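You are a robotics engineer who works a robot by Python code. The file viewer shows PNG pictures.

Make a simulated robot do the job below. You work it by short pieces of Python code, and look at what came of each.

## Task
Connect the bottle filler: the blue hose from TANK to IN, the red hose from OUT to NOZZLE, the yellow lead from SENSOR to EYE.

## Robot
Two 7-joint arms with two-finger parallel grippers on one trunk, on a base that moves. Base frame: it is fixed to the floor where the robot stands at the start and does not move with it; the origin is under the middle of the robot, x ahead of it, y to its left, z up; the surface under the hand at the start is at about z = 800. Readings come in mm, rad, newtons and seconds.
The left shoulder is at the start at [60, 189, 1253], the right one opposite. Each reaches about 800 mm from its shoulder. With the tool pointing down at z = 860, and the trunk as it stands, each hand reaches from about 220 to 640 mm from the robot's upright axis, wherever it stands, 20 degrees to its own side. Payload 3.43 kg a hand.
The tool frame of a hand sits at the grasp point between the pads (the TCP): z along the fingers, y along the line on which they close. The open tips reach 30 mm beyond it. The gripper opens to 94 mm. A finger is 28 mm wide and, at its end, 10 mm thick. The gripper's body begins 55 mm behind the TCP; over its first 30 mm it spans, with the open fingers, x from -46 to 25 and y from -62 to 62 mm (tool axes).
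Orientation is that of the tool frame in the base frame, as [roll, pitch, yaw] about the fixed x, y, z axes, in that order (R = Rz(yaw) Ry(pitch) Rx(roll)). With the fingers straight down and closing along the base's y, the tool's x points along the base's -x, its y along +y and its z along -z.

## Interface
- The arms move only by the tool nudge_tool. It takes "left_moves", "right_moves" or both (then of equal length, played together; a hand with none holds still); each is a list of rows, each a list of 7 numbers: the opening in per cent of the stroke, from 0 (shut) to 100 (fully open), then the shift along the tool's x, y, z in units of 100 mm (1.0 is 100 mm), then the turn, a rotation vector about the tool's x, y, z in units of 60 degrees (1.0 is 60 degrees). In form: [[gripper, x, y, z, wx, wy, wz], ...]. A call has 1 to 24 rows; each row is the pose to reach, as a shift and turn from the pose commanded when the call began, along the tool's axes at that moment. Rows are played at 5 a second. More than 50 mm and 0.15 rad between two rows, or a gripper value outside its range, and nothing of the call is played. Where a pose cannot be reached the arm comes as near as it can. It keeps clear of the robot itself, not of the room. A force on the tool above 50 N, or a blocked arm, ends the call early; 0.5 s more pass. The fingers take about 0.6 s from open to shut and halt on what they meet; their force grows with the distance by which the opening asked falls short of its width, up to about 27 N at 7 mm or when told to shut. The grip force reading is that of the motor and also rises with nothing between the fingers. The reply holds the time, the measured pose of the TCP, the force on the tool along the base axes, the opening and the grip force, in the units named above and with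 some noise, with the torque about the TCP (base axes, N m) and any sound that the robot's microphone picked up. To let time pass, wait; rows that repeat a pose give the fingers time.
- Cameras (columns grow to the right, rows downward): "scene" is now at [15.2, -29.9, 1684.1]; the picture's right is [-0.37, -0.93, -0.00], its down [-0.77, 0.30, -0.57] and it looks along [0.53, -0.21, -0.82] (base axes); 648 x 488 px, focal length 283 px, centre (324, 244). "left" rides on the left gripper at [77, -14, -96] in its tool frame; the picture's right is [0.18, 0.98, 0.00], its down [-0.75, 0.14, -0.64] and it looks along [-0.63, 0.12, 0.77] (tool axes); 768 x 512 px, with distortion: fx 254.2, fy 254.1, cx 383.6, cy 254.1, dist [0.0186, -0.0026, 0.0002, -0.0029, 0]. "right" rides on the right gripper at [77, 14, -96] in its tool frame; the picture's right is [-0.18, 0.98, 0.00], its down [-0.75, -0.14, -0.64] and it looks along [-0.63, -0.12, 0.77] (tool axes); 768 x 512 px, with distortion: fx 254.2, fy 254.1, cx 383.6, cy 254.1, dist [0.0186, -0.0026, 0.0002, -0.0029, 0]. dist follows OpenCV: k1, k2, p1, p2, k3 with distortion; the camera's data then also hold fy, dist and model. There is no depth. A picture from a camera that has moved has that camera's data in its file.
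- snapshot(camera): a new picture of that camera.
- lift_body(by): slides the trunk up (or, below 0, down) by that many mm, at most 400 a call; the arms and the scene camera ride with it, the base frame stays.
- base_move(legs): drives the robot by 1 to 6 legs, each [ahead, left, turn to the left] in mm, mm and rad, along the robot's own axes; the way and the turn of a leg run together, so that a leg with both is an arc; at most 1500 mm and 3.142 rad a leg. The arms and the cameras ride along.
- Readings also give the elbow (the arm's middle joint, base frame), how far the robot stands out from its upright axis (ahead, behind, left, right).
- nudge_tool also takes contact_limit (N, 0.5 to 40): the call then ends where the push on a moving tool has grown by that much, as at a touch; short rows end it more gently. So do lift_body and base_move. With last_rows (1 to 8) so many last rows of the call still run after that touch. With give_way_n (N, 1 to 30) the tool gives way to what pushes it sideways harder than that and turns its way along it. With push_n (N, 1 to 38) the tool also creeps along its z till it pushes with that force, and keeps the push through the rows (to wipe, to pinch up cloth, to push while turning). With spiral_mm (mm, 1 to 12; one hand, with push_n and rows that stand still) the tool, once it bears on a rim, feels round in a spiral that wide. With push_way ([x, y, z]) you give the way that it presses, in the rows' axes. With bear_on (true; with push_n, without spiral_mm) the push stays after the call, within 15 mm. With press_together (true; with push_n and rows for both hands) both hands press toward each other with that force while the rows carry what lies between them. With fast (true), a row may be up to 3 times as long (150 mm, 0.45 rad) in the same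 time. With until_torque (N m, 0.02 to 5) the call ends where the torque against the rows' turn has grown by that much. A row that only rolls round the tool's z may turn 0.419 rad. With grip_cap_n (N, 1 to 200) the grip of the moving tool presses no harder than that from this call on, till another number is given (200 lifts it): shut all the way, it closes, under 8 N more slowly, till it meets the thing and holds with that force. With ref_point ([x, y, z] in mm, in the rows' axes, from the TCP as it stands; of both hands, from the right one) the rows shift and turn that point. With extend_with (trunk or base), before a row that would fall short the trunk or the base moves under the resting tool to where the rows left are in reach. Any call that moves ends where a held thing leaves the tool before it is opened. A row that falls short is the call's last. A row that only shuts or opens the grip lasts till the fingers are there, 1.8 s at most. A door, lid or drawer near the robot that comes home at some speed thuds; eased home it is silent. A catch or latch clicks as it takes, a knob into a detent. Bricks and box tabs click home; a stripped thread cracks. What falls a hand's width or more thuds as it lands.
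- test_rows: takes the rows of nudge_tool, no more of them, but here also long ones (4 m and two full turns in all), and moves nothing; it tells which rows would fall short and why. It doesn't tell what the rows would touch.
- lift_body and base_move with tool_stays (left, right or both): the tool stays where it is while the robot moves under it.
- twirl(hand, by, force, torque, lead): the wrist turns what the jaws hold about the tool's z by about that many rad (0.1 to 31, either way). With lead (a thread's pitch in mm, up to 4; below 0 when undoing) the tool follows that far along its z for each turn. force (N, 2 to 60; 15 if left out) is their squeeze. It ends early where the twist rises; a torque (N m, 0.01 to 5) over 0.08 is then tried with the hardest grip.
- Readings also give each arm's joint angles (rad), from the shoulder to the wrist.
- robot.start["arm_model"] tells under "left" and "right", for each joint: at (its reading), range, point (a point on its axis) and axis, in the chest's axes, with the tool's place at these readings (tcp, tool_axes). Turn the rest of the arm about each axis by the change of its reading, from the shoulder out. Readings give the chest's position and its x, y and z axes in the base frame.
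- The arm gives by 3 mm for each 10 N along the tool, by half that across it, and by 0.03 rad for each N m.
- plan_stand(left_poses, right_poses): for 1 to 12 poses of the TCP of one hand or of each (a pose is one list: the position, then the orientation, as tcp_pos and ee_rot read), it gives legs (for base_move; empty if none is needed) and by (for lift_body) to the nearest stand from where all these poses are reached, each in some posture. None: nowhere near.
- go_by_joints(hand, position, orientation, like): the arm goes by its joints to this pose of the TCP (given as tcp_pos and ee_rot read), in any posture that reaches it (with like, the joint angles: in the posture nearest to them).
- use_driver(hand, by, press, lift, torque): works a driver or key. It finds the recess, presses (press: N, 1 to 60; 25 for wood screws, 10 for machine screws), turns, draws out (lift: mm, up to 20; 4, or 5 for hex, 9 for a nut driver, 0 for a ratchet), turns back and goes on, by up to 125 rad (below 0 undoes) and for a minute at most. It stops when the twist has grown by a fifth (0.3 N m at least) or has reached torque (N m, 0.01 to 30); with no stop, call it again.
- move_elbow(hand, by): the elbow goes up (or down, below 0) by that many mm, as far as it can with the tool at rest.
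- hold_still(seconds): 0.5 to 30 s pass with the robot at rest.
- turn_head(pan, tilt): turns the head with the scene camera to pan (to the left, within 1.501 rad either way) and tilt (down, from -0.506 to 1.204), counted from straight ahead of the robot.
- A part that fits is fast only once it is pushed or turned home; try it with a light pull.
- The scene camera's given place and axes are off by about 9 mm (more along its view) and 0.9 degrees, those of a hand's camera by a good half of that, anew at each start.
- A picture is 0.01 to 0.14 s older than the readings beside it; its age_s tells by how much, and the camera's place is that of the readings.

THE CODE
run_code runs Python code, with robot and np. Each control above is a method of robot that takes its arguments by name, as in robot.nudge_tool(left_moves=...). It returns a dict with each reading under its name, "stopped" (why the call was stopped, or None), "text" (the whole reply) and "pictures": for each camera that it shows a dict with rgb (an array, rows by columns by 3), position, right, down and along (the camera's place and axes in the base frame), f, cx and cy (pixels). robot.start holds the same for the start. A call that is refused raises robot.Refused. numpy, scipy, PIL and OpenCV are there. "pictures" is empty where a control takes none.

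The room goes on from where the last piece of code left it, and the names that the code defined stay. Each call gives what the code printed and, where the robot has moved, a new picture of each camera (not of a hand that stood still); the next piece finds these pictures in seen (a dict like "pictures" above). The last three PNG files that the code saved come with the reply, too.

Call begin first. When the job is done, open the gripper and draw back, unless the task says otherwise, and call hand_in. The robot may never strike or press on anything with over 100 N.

Request:
begin()

```text
The code runs in /workdir/runs/start0.
clock: 0.0
left_tcp_pos: [408.7, 64.4, 1179.0]
left_ee_rot: [3.141, 0.0, 3.141]
left_force: [-0.3, -0.7, -0.7]
left_wrist_torque: [0.01, -0.01, 0.03]
left_opening: 93.9
left_finger_force: 0.2
left_joint angles: [-0.342, 0.319, 0.072, 1.897, 0.0, 0.853, 0.342]
left_elbow: [193.5, 140.6, 1537.0]
right_tcp_pos: [322.3, -260.3, 1193.2]
right_ee_rot: [-3.142, -0.003, 3.141]
right_force: [-0.5, -0.4, 1.2]
right_wrist_torque: [-0.03, 0.0, 0.0]
right_opening: 93.9
right_finger_force: 0.0
right_joint angles: [0.265, -0.052, 0.22, 2.176, 0.0, 0.798, -0.265]
right_elbow: [112.2, -203.3, 1562.4]
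trunk travel left (down, up): [-825.0, 165.0]
robot x, y, heading: [-0.6, 2.8, 0.001]
stands out: [460.0, 230.0, 272.0, 322.0]
chest position: [1.3, -1.7, 1252.8]
chest axes: [[1.0, 0.0, -0.001], [0.0, 1.0, 0.0005], [0.001, -0.0005, 1.0]]
head pan, tilt: [-0.377, 0.965]
at 0 s; pictures: scene, right, left
```

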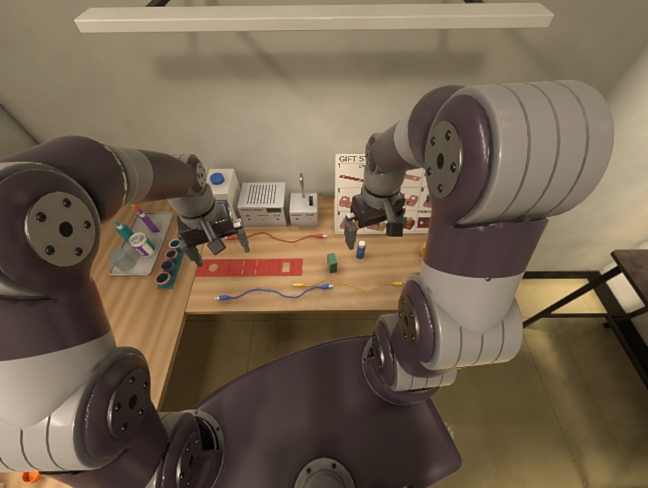

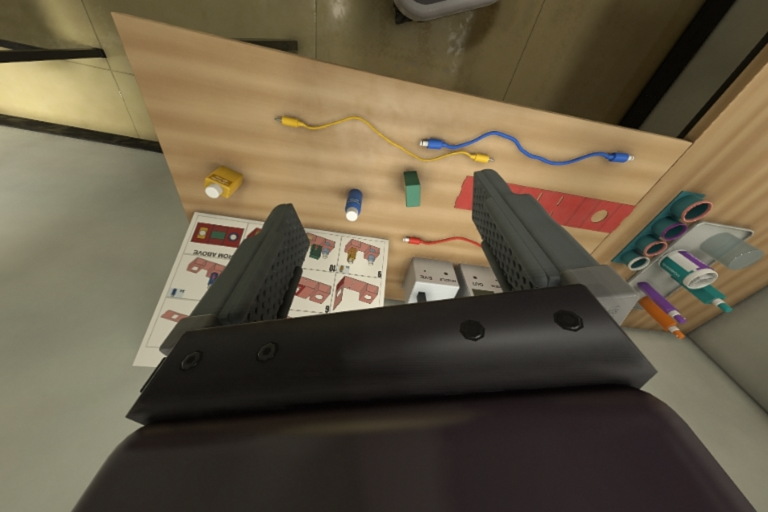

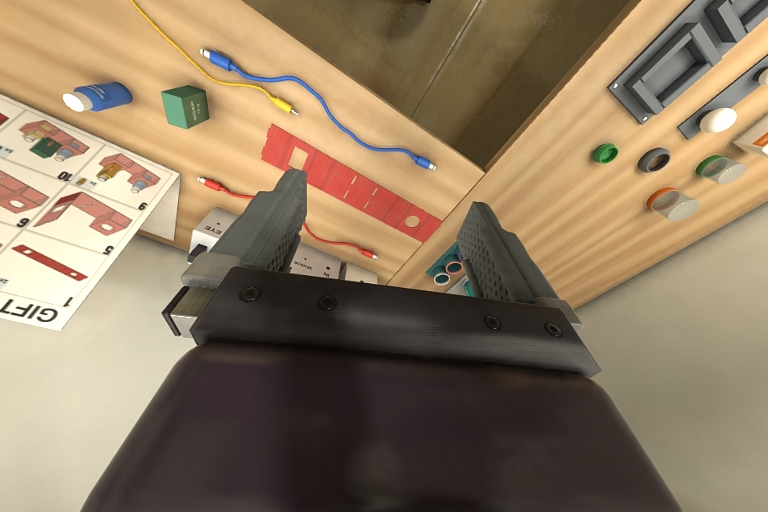

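```python
import numpy as np, cv2
from PIL import Image
from scipy.spatial.transform import Rotation as Rot
print(robot.start.keys())
P=robot.start['pictures']
for k,v in P.items():
    print(k,{a:(b if a!='rgb' else b.shape) for a,b in v.items()})
def crop(p,x0,y0,x1,y1,s,name,rot=False):
    im=Image.fromarray(p['rgb'][y0:y1,x0:x1]).resize((int((x1-x0)*s),int((y1-y0)*s)),Image.BICUBIC)
    if rot: im=im.rotate(180)
    im.save(name)
crop(P['scene'],90,130,450,330,4,'a.png')
crop(P['right'],250,80,700,330,3,'b.png',True)
crop(P['left'],150,30,480,300,4,'c.png',True)
print(robot.start['arm_model'])
```

```text
dict_keys(['stopped', 'text', 'clock', 'left_tcp_pos', 'left_ee_rot', 'left_force', 'left_wrist_torque', 'left_opening', 'left_finger_force', 'left_joint angles', 'left_elbow', 'right_tcp_pos', 'right_ee_rot', 'right_force', 'right_wrist_torque', 'right_opening', 'right_finger_force', 'right_joint angles', 'right_elbow', 'trunk travel left (down, up)', 'robot x, y, heading', 'stands out', 'chest position', 'chest axes', 'head pan, tilt', 'pictures', 'arm_model'])
scene {'position': array([  15.2,  -29.9, 1684.1]), 'right': array([-3.687e-01, -9.296e-01, -1.000e-04]), 'down': array([-0.7652,  0.3035, -0.5677]), 'along': array([ 0.5277, -0.2092, -0.8232]), 'f': 283.3, 'cx': 324.0, 'cy': 244.0, 'age_s': 0.048, 'rgb': (488, 648, 3)}
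right {'position': array([ 246. , -244.9, 1287.6]), 'right': array([ 1.842e-01,  9.829e-01, -8.000e-04]), 'down': array([ 0.7533, -0.1406,  0.6424]), 'along': array([ 0.6313, -0.1189, -0.7663]), 'f': 254.2, 'cx': 383.6, 'cy': 254.1, 'fy': 254.1, 'dist': array([ 0.0186, -0.0026,  0.0002, -0.0029,  0.    ]), 'model': 'radial', 'age_s': 0.035, 'rgb': (512, 768, 3)}
left {'position': array([ 332.5,   50. , 1275.6]), 'right': array([-0.1836,  0.983 ,  0.0016]), 'down': array([0.7545, 0.1399, 0.6412]), 'along': array([ 0.6301,  0.119 , -0.7673]), 'f': 254.2, 'cx': 383.6, 'cy': 254.1, 'fy': 254.1, 'dist': array([ 0.0186, -0.0026,  0.0002, -0.0029,  0.    ]), 'model': 'radial', 'age_s': 0.015, 'rgb': (512, 768, 3)}
{'left': {'at': [-0.34243, 0.31992, 0.07173, 1.89665, -0.00017, 0.85329, 0.34243], 'range': [[-2.25147, 2.25147], [-0.31416, 2.70526], [-0.45379, 1.65806], [0.03491, 2.56563], [-2.86234, 2.86234], [-2.00713, 0.95993], [-3.00197, 3.00197]], 'point': [[58.8, 189.4, -99.6], [58.7, 189.4, 0.4], [105.6, 172.8, 151.1], [192.7, 141.7, 284.7], [275.7, 112.2, 254.1], [406.3, 65.6, 133.3], [406.4, 65.5, 63.3]], 'axis': [[-0.001, 0.0005, 1.0], [0.3357, 0.942, -0.0001], [0.3357, 0.942, -0.0001], [0.3357, 0.942, -0.0001], [-0.7104, 0.2533, 0.6567], [0.3358, 0.9419, 0.0], [-0.0011, 0.0004, 1.0]], 'slides': [False, False, False, False, False, False, False], 'tcp': [406.5, 65.5, -71.7], 'tool_axes': [[-1.0, 0.0001, -0.0011], [0.0001, 1.0, -0.0004], [0.0011, -0.0004, -1.0]]}, 'right': {'at': [0.26564, -0.05271, 0.21956, 2.17677, -0.00017, 0.79796, -0.26564], 'range': [[-2.25147, 2.25147], [-0.31416, 2.70526], [-0.45379, 1.65806], [0.03491, 2.56563], [-2.86234, 2.86234], [-2.00713, 0.95993], [-3.00197, 3.00197]], 'point': [[58.8, -188.3, -99.4], [58.7, -188.2, 0.6], [50.5, -185.9, 159.1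], [108.8, -201.8, 309.9], [192.0, -224.4, 274.5], [319.2, -259.0, 146.2], [319.3, -259.1, 76.2]], 'axis': [[0.001, -0.0005, -1.0], [0.2625, 0.9649, -0.0002], [0.2625, 0.9649, -0.0002], [0.2625, 0.9649, -0.0002], [0.6916, -0.1883, -0.6973], [0.2624, 0.965, -0.0003], [0.001, -0.0006, -1.0]], 'slides': [False, False, False, False, False, False, False], 'tcp': [319.4, -259.2, -58.8], 'tool_axes': [[-1.0, -0.0001, -0.001], [-0.0001, 1.0, -0.0006], [0.001, -0.0006, -1.0]]}}
at 0 s; pictures: a.png, b.png, c.png
```

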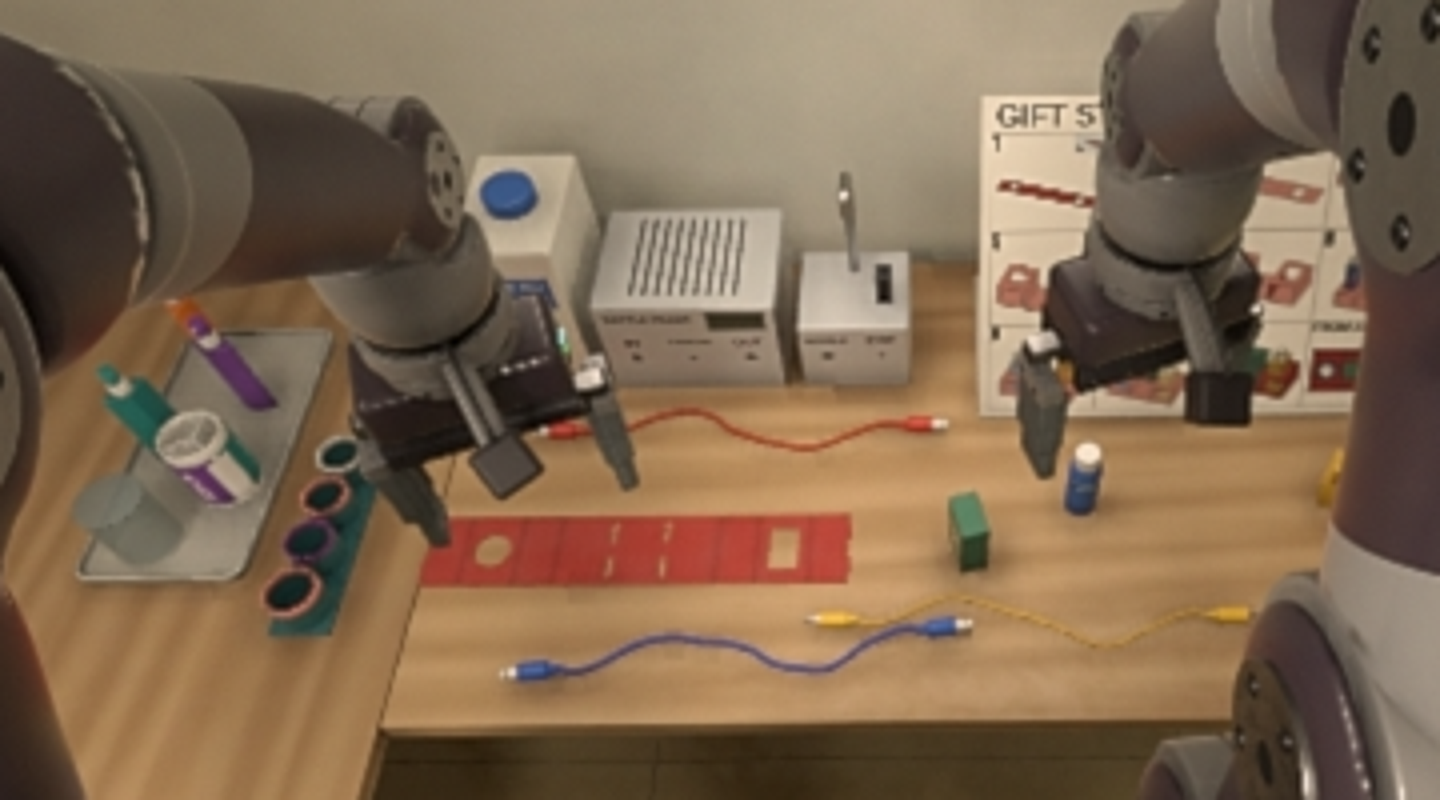

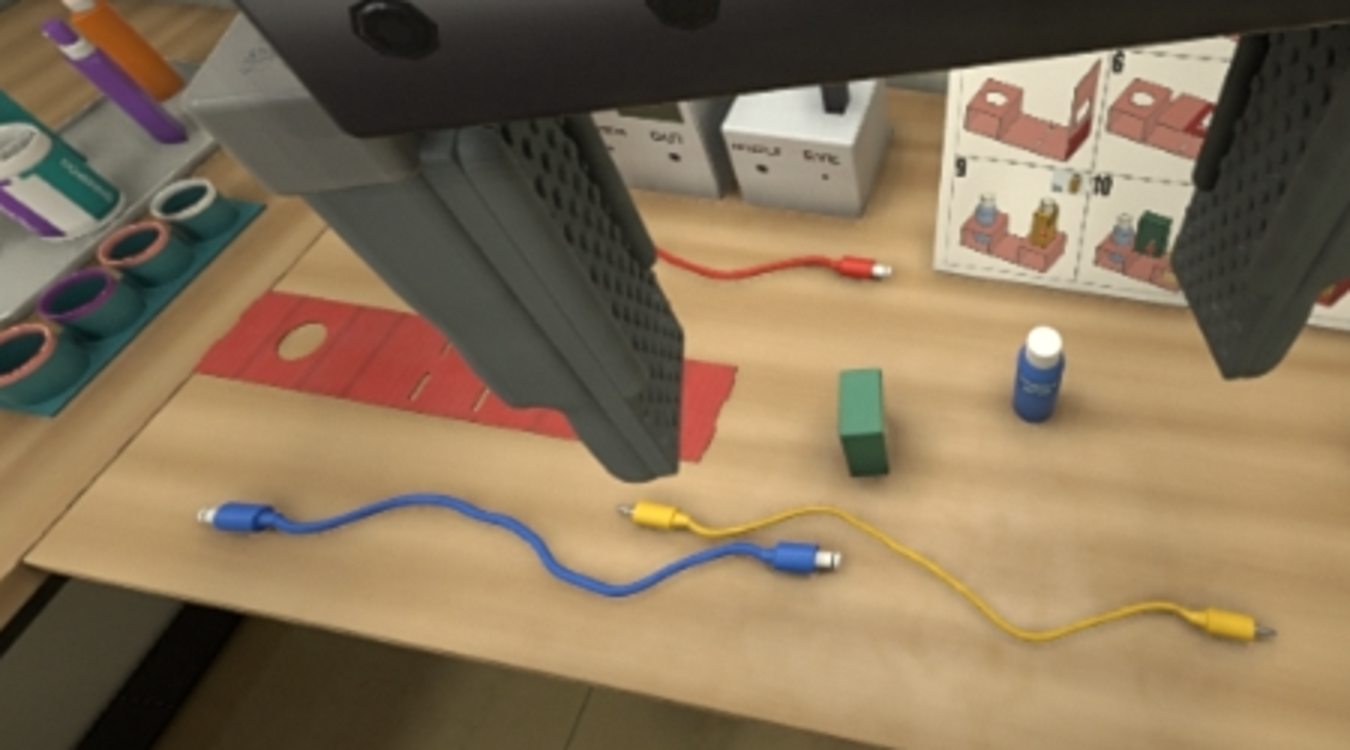

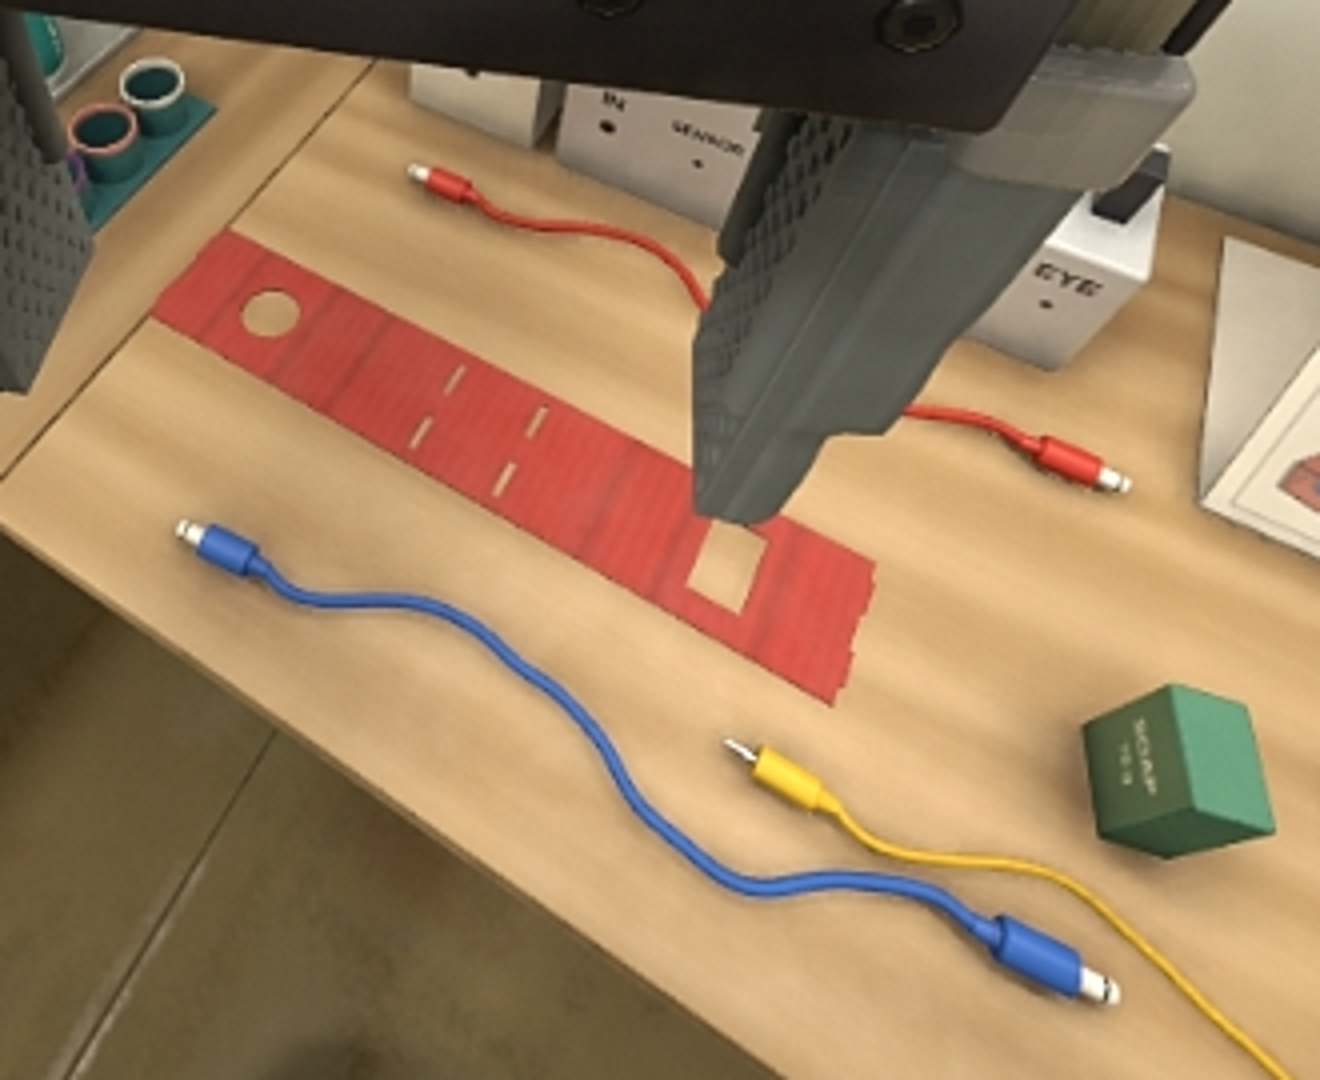

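```python
def ray(p,u,v):
    if 'dist' in p:
        K=np.array([[p['f'],0,p['cx']],[0,p['fy'],p['cy']],[0,0,1.]])
        x,y=cv2.undistortPoints(np.array([[[u,v]]],float),K,np.array(p['dist'],float))[0,0]
    else:
        x=(u-p['cx'])/p['f']; y=(v-p['cy'])/p['f']
    d=x*np.array(p['right'])+y*np.array(p['down'])+np.array(p['along'])
    return np.array(p['position'],float), d/np.linalg.norm(d)
def onz(p,u,v,z=800):
    o,d=ray(p,u,v); return o+d*(z-o[2])/d[2]
def proj(p,X):
    X=np.atleast_2d(np.array(X,float))-p['position']
    c=np.stack([X@p['right'],X@p['down'],X@p['along']],1)
    if 'dist' in p:
        K=np.array([[p['f'],0,p['cx']],[0,p['fy'],p['cy']],[0,0,1.]])
        uv=cv2.projectPoints(c,np.zeros(3),np.zeros(3),K,np.array(p['dist'],float))[0][:,0]
    else:
        uv=np.stack([p['f']*c[:,0]/c[:,2]+p['cx'],p['f']*c[:,1]/c[:,2]+p['cy']],1)
    return uv
def tri(obs):
    A=np.zeros((3,3));b=np.zeros(3);rs=[]
    for p,u,v in obs:
        o,d=ray(p,u,v);M=np.eye(3)-np.outer(d,d);A+=M;b+=M@o;rs.append((o,d))
    X=np.linalg.solve(A,b)
    return X,[round(float(np.linalg.norm(np.cross(X-o,d))),2) for o,d in rs]
np.set_printoptions(precision=2,suppress=True,linewidth=160)
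S=lambda x,y:(P['scene'],90+x/4,130+y/4)
Rr=lambda x,y:(P['right'],700-x/3,330-y/3)
L=lambda x,y:(P['left'],480-x/4,300-y/4)
pts={'blueL':[S(533,671),Rr(240,517),L(228,548)],
'blueR':[S(940,627),Rr(797,558),L(1040,955)],
'yelL':[S(835,620),Rr(657,515),L(790,778)],
'yelR':[S(1232,614),Rr(1228,624)],
'redR':[S(918,424),Rr(857,267),L(1070,461)],
'redL':[S(565,431),L(448,184)],
'EYE':[S(881,354),Rr(825,177),L(1046,304)],
'NOZ':[S(828,356),Rr(762,168)],
'OUT':[S(752,356),Rr(675,157)],
'SEN':[S(694,358),L(698,163)],
'IN':[S(637,358),L(608,127)],
'corner':[S(383,732),Rr(25,562)],
'card1':[S(850,514),Rr(737,367),L(876,563)],
'card2':[S(848,582),Rr(698,461),L(833,706)],
}
for k,o in pts.items(): print(k,*tri(o),[onz(*a,z=808) for a in o])
```

```text
blueL [483.85 141.29 827.86] [7.55, 2.17, 8.5] [array([498.62, 138.55, 808.  ]), array([492.48, 155.25, 808.  ]), array([488.07, 153.91, 808.  ])]
blueR [ 404.76 -182.98  808.76] [8.95, 2.17, 6.92] [array([ 411.31, -190.57,  808.  ]), array([ 403.35, -181.45,  808.  ]), array([ 401.29, -176.51,  808.  ])]
yelL [ 444.46 -100.03  810.62] [10.12, 1.96, 8.39] [array([ 450.49, -109.66,  808.  ]), array([445.18, -97.25, 808.  ]), array([441.44, -92.65, 808.  ])]
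yelR [ 315.72 -406.65  850.38] [1.78, 1.78] [array([ 330.45, -427.67,  808.  ]), array([ 323.16, -420.42,  808.  ])]
redR [ 615.42 -243.48  803.36] [8.46, 3.76, 8.09] [array([ 617.78, -250.24,  808.  ]), array([ 614.75, -240.53,  808.  ]), array([ 604.96, -233.52,  808.  ])]
redL [1252.18  134.36  175.58] [0.86, 0.86] [array([734.21,  65.69, 808.  ]), array([722.99,  85.73, 808.  ])]
EYE [ 680.4  -229.4   841.68] [9.47, 4.98, 8.36] [array([ 712.44, -247.08,  808.  ]), array([ 717.48, -223.71,  808.  ]), array([ 698.02, -242.5 ,  808.  ])]
NOZ [ 668.53 -182.04  879.31] [2.45, 2.45] [array([ 729.55, -196.92,  808.  ]), array([ 738.57, -170.17,  808.  ])]
OUT [ 694.27 -117.16  878.38] [3.04, 3.04] [array([ 757.58, -126.27,  808.  ]), array([766.52, -94.51, 808.  ])]
SEN [826.57 -75.05 747.07] [2.19, 2.19] [array([776.46, -71.69, 808.  ]), array([767.04, -60.8 , 808.  ])]
IN [886.94 -17.82 706.67] [0.81, 0.81] [array([797.45, -18.77, 808.  ]), array([787.34,  -5.97, 808.  ])]
corner [482.51 255.95 820.3 ] [0.9, 0.9] [array([490.2 , 260.21, 808.  ]), array([487.71, 268.62, 808.  ])]
card1 [ 545.83 -148.14  799.63] [10.22, 2.9, 8.54] [array([ 546.17, -156.46,  808.  ]), array([ 541.7 , -146.95,  808.  ]), array([ 536.46, -136.79,  808.  ])]
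card2 [ 478.15 -122.5   803.01] [10.89, 2.28, 9.18] [array([ 481.02, -131.97,  808.  ]), array([ 476.01, -121.43,  808.  ]), array([ 471.74, -112.  ,  808.  ])]
at 0 s; pictures: none, as the robot has not moved
```

```python
r=robot.turn_head(pan=0.9,tilt=1.1); a=r['pictures'].get('scene') or robot.snapshot(camera='scene')['pictures']['scene']
Image.fromarray(a['rgb']).resize((1296,976),Image.BICUBIC).save('a.png'); headL=a
print(r['text'])
r=robot.turn_head(pan=-0.1,tilt=1.2); a=r['pictures'].get('scene') or robot.snapshot(camera='scene')['pictures']['scene']
Image.fromarray(a['rgb']).resize((1296,976),Image.BICUBIC).save('b.png'); headD=a
```

```text
clock: 1.9
left_tcp_pos: [408.9, 64.2, 1179.2]
left_ee_rot: [3.14, 0.0, 3.141]
left_force: [-0.8, 0.1, 0.1]
left_wrist_torque: [0.01, 0.03, 0.0]
left_opening: 93.9
left_finger_force: 0.1
left_joint angles: [-0.342, 0.321, 0.072, 1.894, 0.0, 0.855, 0.342]
left_elbow: [193.2, 143.9, 1537.5]
right_tcp_pos: [322.6, -260.5, 1193.3]
right_ee_rot: [-3.142, -0.003, 3.141]
right_force: [-0.7, -0.6, -0.1]
right_wrist_torque: [-0.01, 0.02, -0.02]
right_opening: 93.9
right_finger_force: 0.1
right_joint angles: [0.267, -0.051, 0.218, 2.175, 0.0, 0.799, -0.267]
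right_elbow: [114.6, -203.6, 1561.9]
trunk travel left (down, up): [-825.0, 165.0]
robot x, y, heading: [-0.6, 2.8, 0.001]
stands out: [460.0, 230.0, 272.0, 323.0]
chest position: [1.3, -1.7, 1252.8]
chest axes: [[1.0, 0.0, -0.001], [0.0, 1.0, 0.0005], [0.001, -0.0005, 1.0]]
head pan, tilt: [0.901, 1.1]
at 4 s; pictures: scene, a.png, b.png
```

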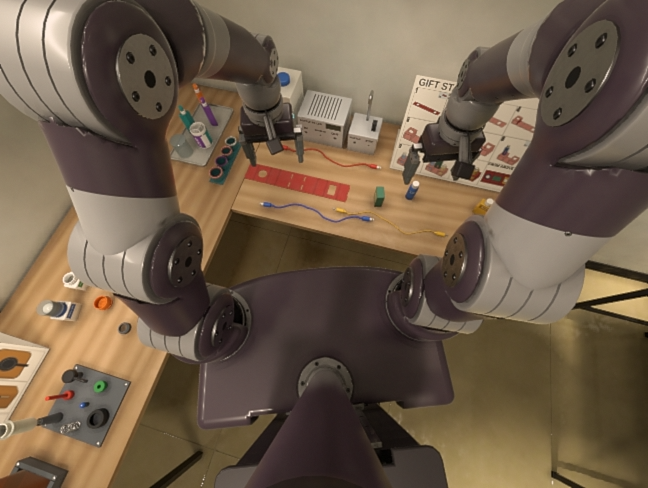

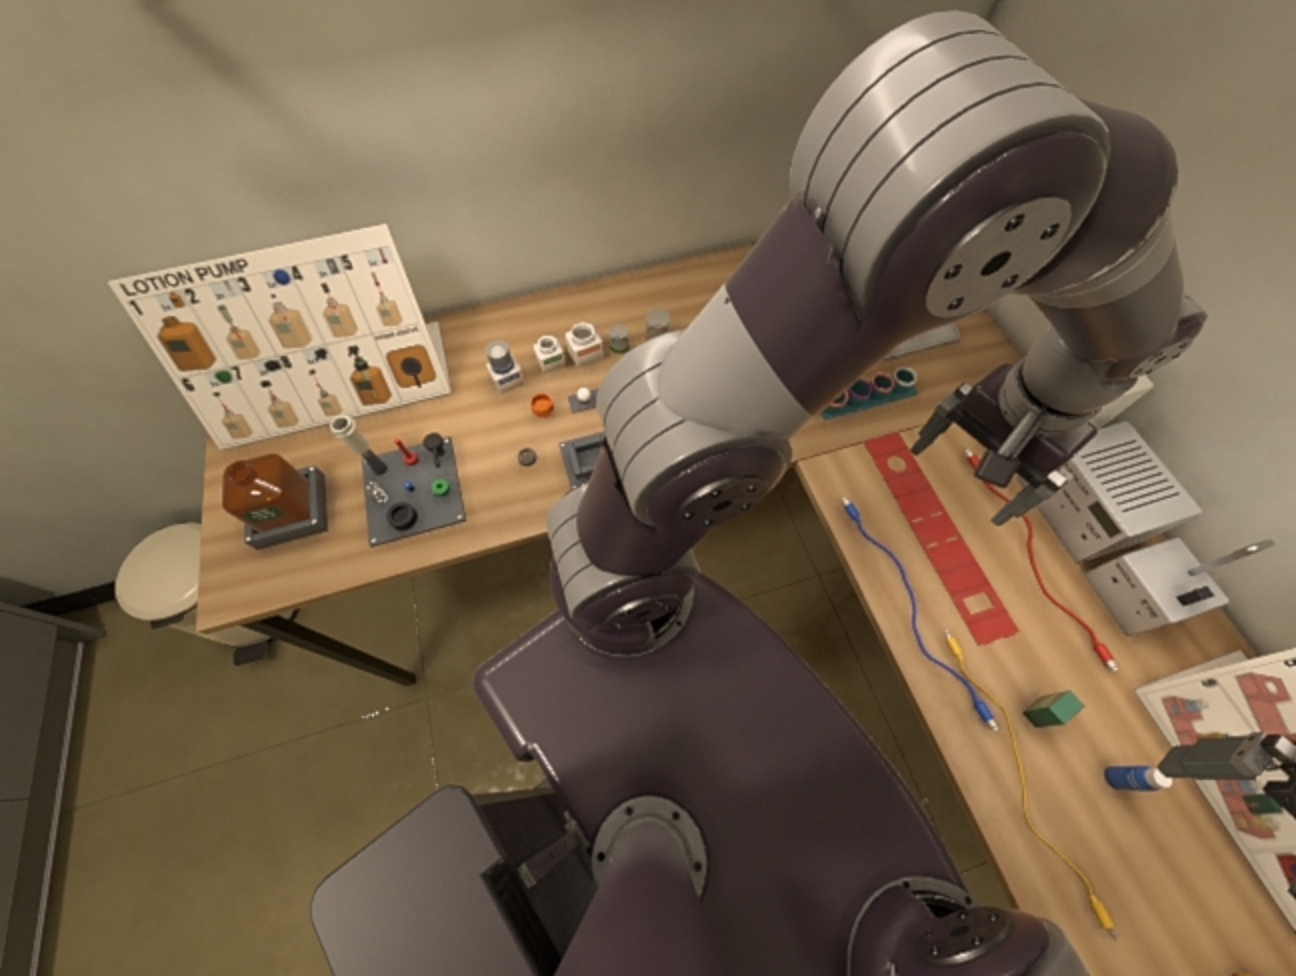

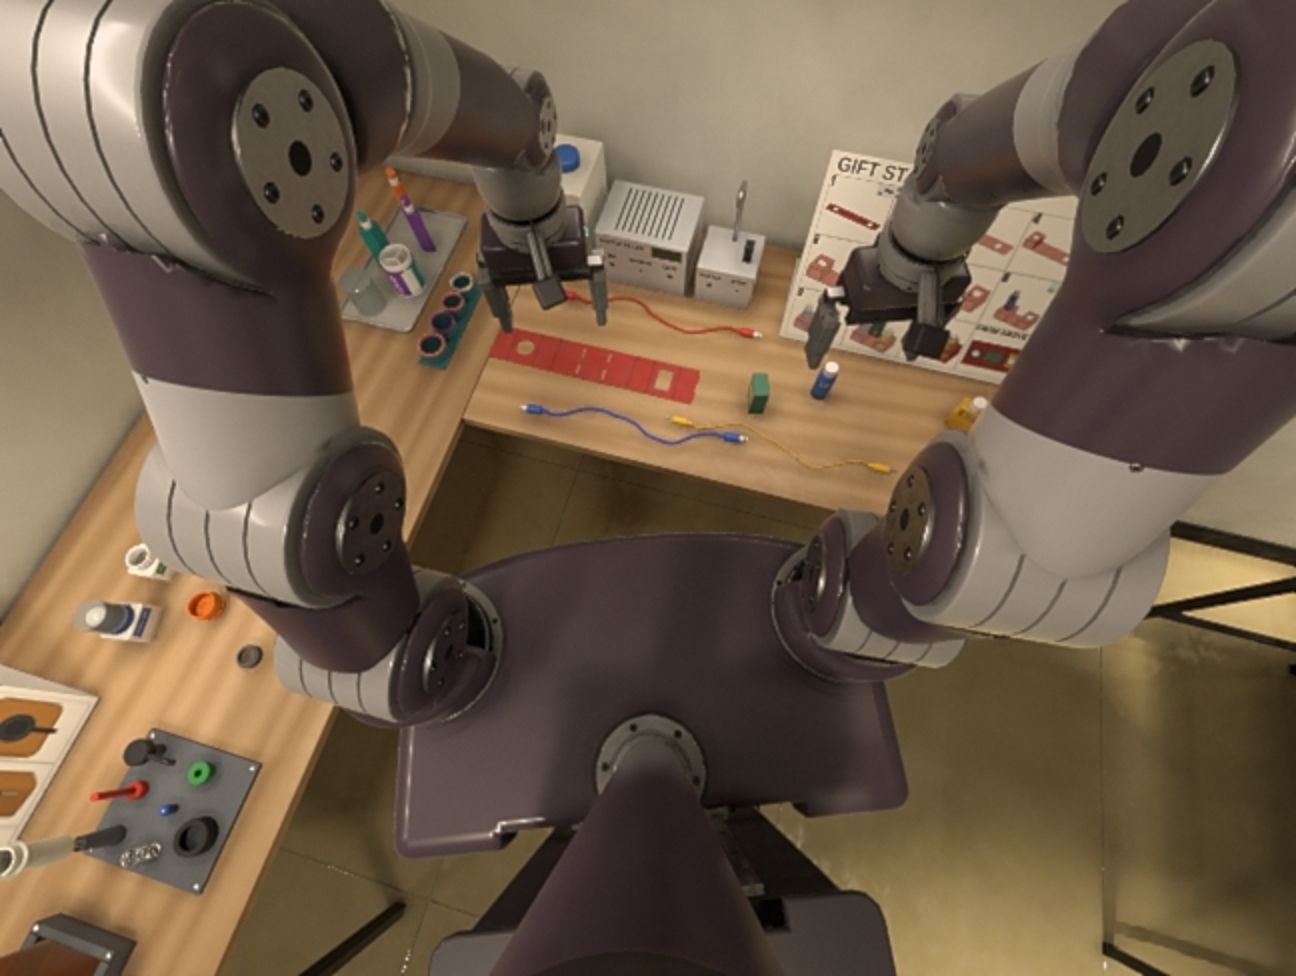

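```python
YAW=-0.37
def Rz(a): return Rot.from_euler('z',a).as_matrix()
def T2B(p): return Rz(YAW)@np.array(p,float)
def B2T(p): return Rz(YAW).T@np.array(p,float)
crop(P['right'],330,0,768,160,3,'a.png',True)
for uv in [(395,3),(412,20),(497,2)]:
    print(uv,[onz(P['right'],*uv,z=z) for z in (100,200,300)])
# table edges
print('front edge',[B2T(onz(P['right'],*uv)) for uv in [(112,13),(692,141)]], [B2T(onz(P['left'],*uv)) for uv in [(243,0),(485,171)]])
print('side edge',[B2T(onz(P['left'],*uv)) for uv in [(640,0),(485,171),(388,283)]],[B2T(onz(headL,u/2,v/2)) for u,v in [(197,629),(795,462)]])
def toolR(yaw,tilt):
    # fingers lean by tilt toward table-direction yaw; camera behind
    f=Rz(YAW+yaw)@np.array([1.,0,0]); up=np.array([0,0,1.])
    z=f*np.sin(tilt)-up*np.cos(tilt); x=-f*np.cos(tilt)-up*np.sin(tilt)
    return np.stack([x,np.cross(z,x),z],1)
def pose6(p,R): return [float(a) for a in p]+[float(a) for a in Rot.from_matrix(R).as_euler('xyz')]
t=np.radians(30)
lp=[pose6(T2B([690,w,860]),toolR(0,t)) for w in (370,265,160,32)]+[pose6(T2B([402,310,828]),toolR(np.pi/2,t)),pose6(T2B([441,-10,828]),toolR(-np.pi/2,t))]
print(robot.plan_stand(left_poses=lp))
```

```text
(395, 3) [array([ 165.95, -190.16,  100.  ]), array([ 172.69, -194.77,  200.  ]), array([ 179.43, -199.38,  300.  ])]
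(412, 20) [array([ 216.71, -139.57,  100.  ]), array([ 219.18, -148.44,  200.  ]), array([ 221.64, -157.3 ,  300.  ])]
(497, 2) [array([225.89, 141.5 , 100.  ]), array([227.58, 108.96, 200.  ]), array([229.27,  76.43, 300.  ])]
front edge [array([ 363.86, -507.94,  800.  ]), array([355.72, 434.12, 800.  ])] [array([356.18,  -7.96, 800.  ]), array([351.07, 433.02, 800.  ])]
side edge [array([ 80.69, 435.79, 800.  ]), array([351.07, 433.02, 800.  ]), array([709.41, 440.42, 800.  ])] [array([-637.42,  442.62,  800.  ]), array([361.24, 441.46, 800.  ])]
{'stopped': None, 'text': 'legs: [[225.0, -75.0, 0.0]]\nby: 0.0', 'legs': [[225.0, -75.0, 0.0]], 'by': 0.0, 'pictures': {}}
at 4 s; pictures: scene, a.png
```

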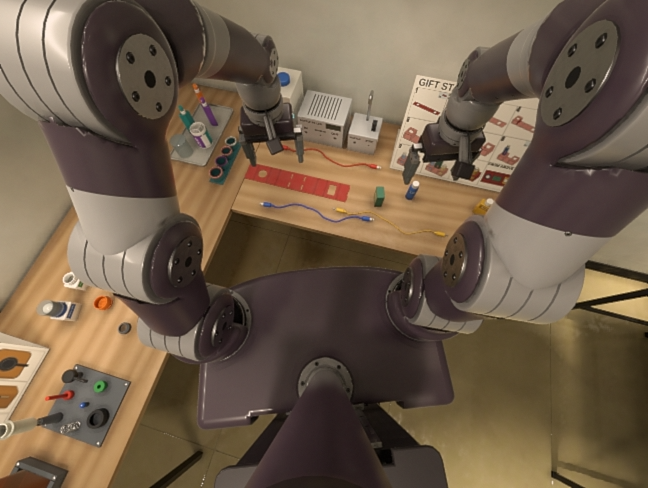

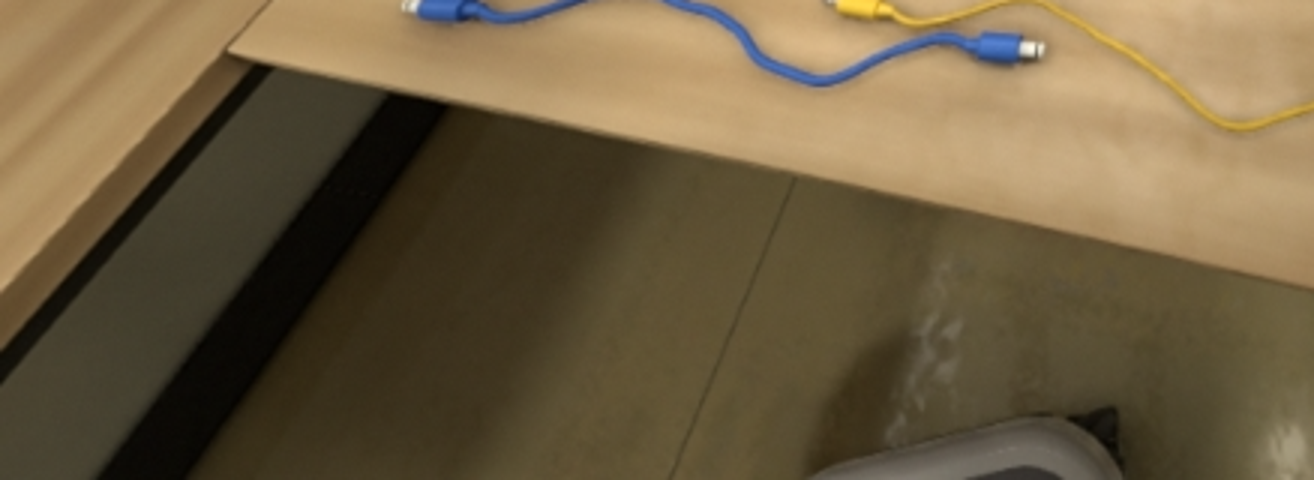

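```python
YAW=-0.365
r=robot.base_move(legs=[[0,0,-0.366],[90,108,0]])
print(r['text'])
r=robot.turn_head(pan=0,tilt=0.9)
s1=robot.snapshot(camera='scene')['pictures']['scene']
Image.fromarray(s1['rgb']).resize((1296,976),Image.BICUBIC).save('a.png')
print(B2T([*r['robot x, y, heading'][:2],0]))
```

```text
clock: 6.6
left_tcp_pos: [527.8, -8.6, 1179.9]
left_ee_rot: [3.141, -0.003, 2.786]
left_force: [0.3, 0.1, -0.3]
left_wrist_torque: [0.0, 0.0, -0.02]
left_opening: 93.9
left_finger_force: 0.0
left_joint angles: [-0.342, 0.319, 0.072, 1.895, 0.0, 0.855, 0.342]
left_elbow: [356.2, 137.9, 1540.0]
right_tcp_pos: [332.9, -283.4, 1192.1]
right_ee_rot: [3.141, -0.002, 2.786]
right_force: [-0.8, 0.3, 0.2]
right_wrist_torque: [-0.01, 0.02, -0.02]
right_opening: 93.9
right_finger_force: 0.0
right_joint angles: [0.267, -0.052, 0.218, 2.176, 0.0, 0.799, -0.267]
right_elbow: [155.0, -155.7, 1564.5]
trunk travel left (down, up): [-825.0, 165.0]
robot x, y, heading: [123.2, 71.8, -0.355]
stands out: [460.0, 247.0, 272.0, 322.0]
chest position: [122.4, 72.0, 1251.7]
chest axes: [[0.9372, -0.3488, -0.0012], [0.3488, 0.9372, 0.0002], [0.001, -0.0005, 1.0]]
head pan, tilt: [-0.099, 1.201]
[ 89.3  110.88   0.  ]
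at 8 s; pictures: scene, right, left, a.png
```

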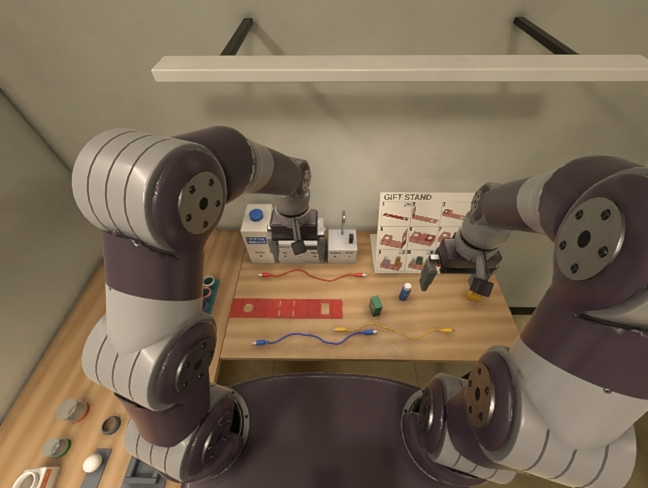

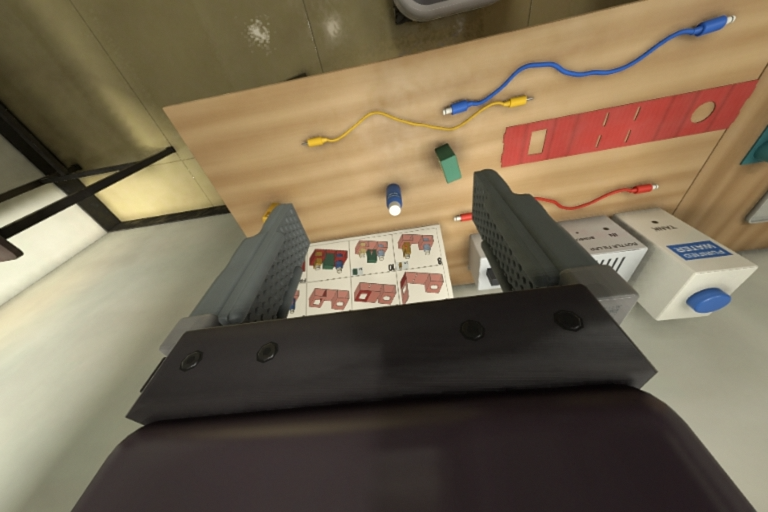

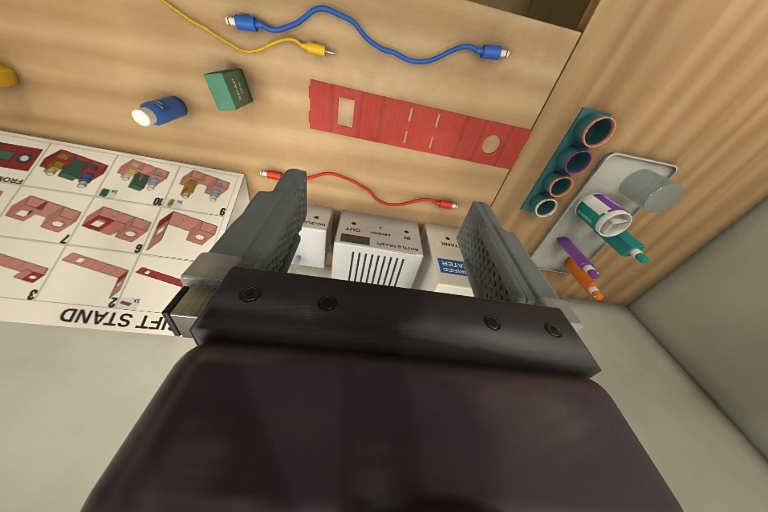

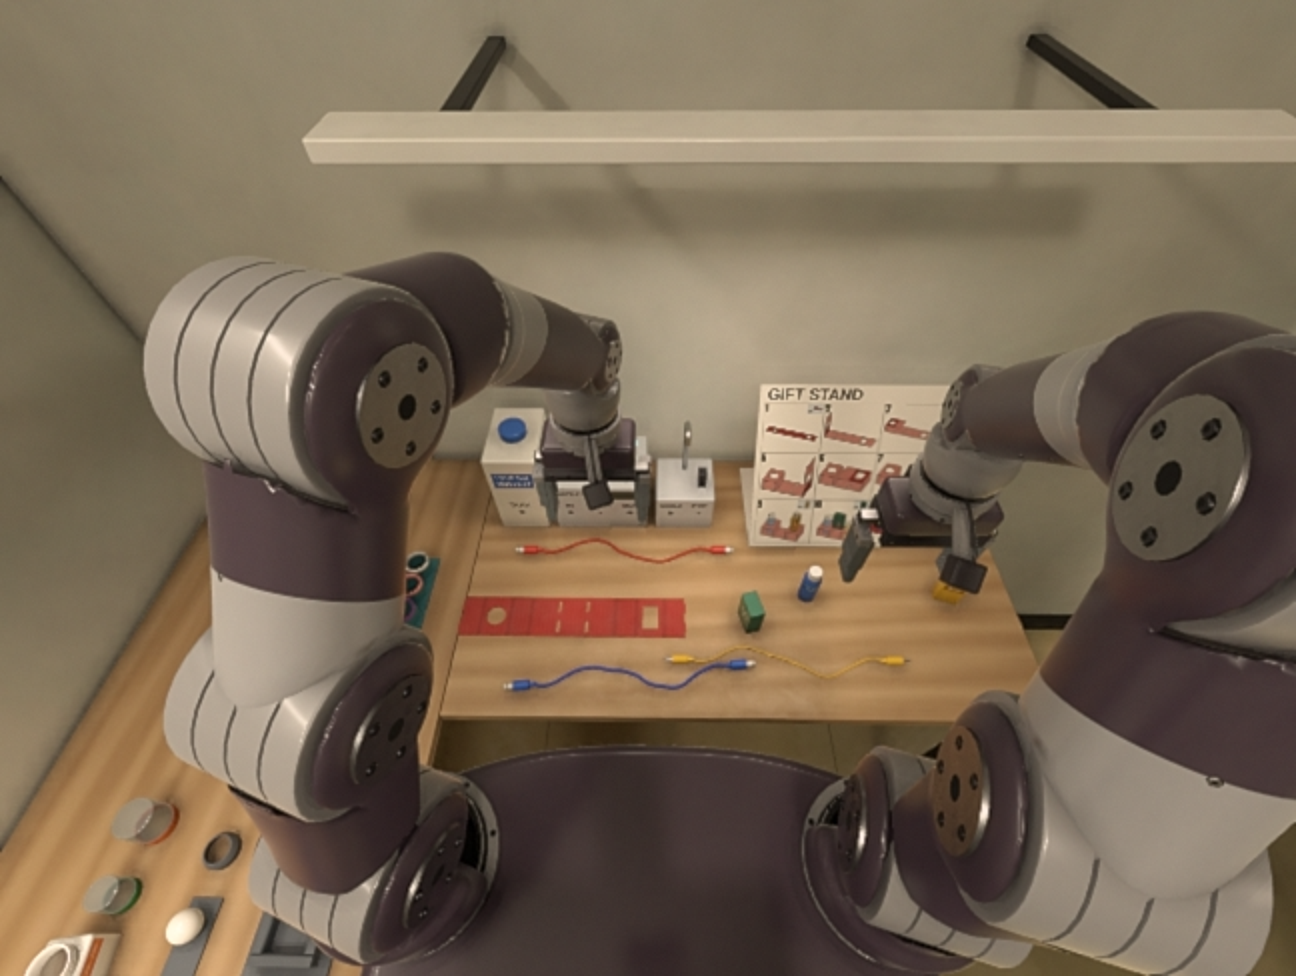

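```python
X,e=tri([(P['scene'],75,19),(s1,152,69)]);print('lamp',B2T(X),e)
X,e=tri([(P['scene'],80,32),(s1,156,81)]);print('lamp',B2T(X),e)
last=r
CMD={}
GR={'left':100,'right':100}
def meas(h,r=None):
    r=r or last
    return np.array(r[h+'_tcp_pos'],float),Rot.from_euler('xyz',r[h+'_ee_rot']).as_matrix()
def sync(h): CMD[h]=meas(h)
sync('left');sync('right')
def mkrows(h,way,g=None,step=40,astep=0.12,start=None):
    p0,R0=start or CMD[h]; rows=[];pp,Rp=p0,R0
    g=GR[h] if g is None else g
    for p,R in way:
        p=np.array(p,float)
        rv=Rot.from_matrix(Rp.T@R).as_rotvec()
        n=max(1,int(np.ceil(max(np.linalg.norm(p-pp)/step,np.linalg.norm(rv)/astep))))
        for i in range(1,n+1):
            pi=pp+(p-pp)*i/n; Ri=Rp@Rot.from_rotvec(rv*i/n).as_matrix()
            rows.append((pi,Ri))
        pp,Rp=p,R
    return rows
def rel(start,poses,g):
    p0,R0=start
    return [[float(g)]+[float(a) for a in R0.T@(p-p0)/100]+[float(a) for a in Rot.from_matrix(R0.T@R).as_rotvec()/(np.pi/3)] for p,R in poses]
def show(h,r=None):
    r=r or last
    p,R=meas(h,r)
    print(h,'T',B2T(p),'z',B2T(R[:,2]),'F',B2T(r[h+'_force']),'M',B2T(r[h+'_wrist_torque']),'open',r[h+'_opening'],'gf',r[h+'_finger_force'],'elb',B2T(r[h+'_elbow']).round(),'q',r[h+'_joint angles'],'stop',r['stopped'])
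def extra(r):
    for l in r['text'].split('\n'):
        if not l.startswith(('clock','left_','right_','trunk travel','robot x','stands out','chest','head pan')): print('  >>',l)
def move(h,way,g=None,step=40,astep=0.12,quiet=False,**kw):
    global last
    if g is not None: GR[h]=g
    poses=mkrows(h,way,step=step,astep=astep)
    while poses:
        ch,poses=poses[:24],poses[24:]
        last=robot.nudge_tool(**{h+'_moves':rel(CMD[h],ch,GR[h])},**kw)
        extra(last)
        if last['stopped'] or 'push_n' in kw or 'give_way_n' in kw:
            sync(h);break
        CMD[h]=ch[-1]
        p,R=meas(h)
        err=np.linalg.norm(p-CMD[h][0]);ae=np.linalg.norm(Rot.from_matrix(R.T@CMD[h][1]).as_rotvec())
        if err>4 or ae>0.03:
            print('OFF',err,ae); sync(h); break
    if not quiet: show(h)
    return last
def test(h,way,start=None):
    t=robot.test_rows(**{h+'_moves':rel(CMD[h],way,GR[h])}); print(t['text']); return t
def W(u,w,z,yaw=0,tilt=30): return (T2B([u,w,z]),toolR(np.radians(yaw),np.radians(tilt)))
for way in ([W(560,300,950)],[W(560,300,950),W(690,370,860)],[W(560,200,950),W(690,30,860)],[W(402,310,950,90),W(402,310,828,90)],[W(441,-10,950,-90),W(441,-10,828,-90)]):
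    test('left',way)
for way in ([W(402,310,950,90),W(402,310,828,90)],[W(441,-10,950,-90),W(441,-10,828,-90)],[W(560,100,950),W(690,30,860)],[W(560,100,950),W(690,265,860)]):
    test('right',way)
```

```text
lamp [ 621.88  395.76 1503.89] [0.12, 0.12]
lamp [ 609.38  391.14 1489.94] [0.79, 0.79]
every row is in reach
every row is in reach
every row is in reach
every row is in reach
every row is in reach
every row is in reach
every row is in reach
every row is in reach
right hand would fall short: row 2 (row 2: the arm would meet the other arm; short by 227.0 mm and 0.0 rad; no clear posture reaches the last pose from here; it does with the base 100.0 mm ahead and 0.0 to the left; it does with the tool turned by [0.175, -0.454, 0.192] rad about the base axes; with extend_with the robot looks for a place from which the rows are in reach)
at 8 s; pictures: scene
```

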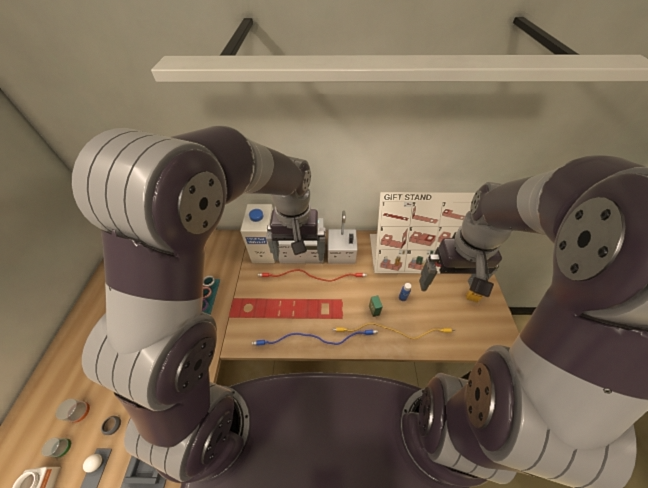

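```python
V={}
def snap(cam,name=None):
    global last
    r=robot.snapshot(camera=cam); p=dict(r['pictures'][cam])
    if 'left_tcp_pos' in r: last=r
    p['L']=meas('left');p['R']=meas('right');p['cam']=cam
    if name: V[name]=p
    return p
def view(p,name,s=2,box=None,rot=True):
    x0,y0,x1,y1=box or (0,0,p['rgb'].shape[1],p['rgb'].shape[0])
    crop(p,x0,y0,x1,y1,s,name,rot)
move('left',[W(500,220,1000,0,15),W(590,300,900)])
robot.hold_still(seconds=0.5)
p=snap('left','l1'); view(p,'a.png',2.2,(80,0,700,360))
print(robot.snapshot(camera='left').keys())
```

```text
>> left hand out of reach, approached as far as the arm can: row 9 (row 9: joint 3 at its end (1 is at the shoulder); short by 25.0 mm and 0.052 rad)
  >> left joints allow a turn about the tool's z of: [5.76, -5.76]
OFF 24.471014013427155 0.04264331081035678
left T [574.04 290.44 915.9 ] z [ 0.46 -0.   -0.89] F [0.47 0.18 0.  ] M [0.02 0.01 0.02] open 93.9 gf 0.0 elb [ 321.  296. 1324.] q [-0.037, 0.241, 1.669, 0.745, -1.054, 0.012, 1.077] stop None
dict_keys(['stopped', 'text', 'taken', 'pictures'])
at 10 s; pictures: scene, left, a.png
```

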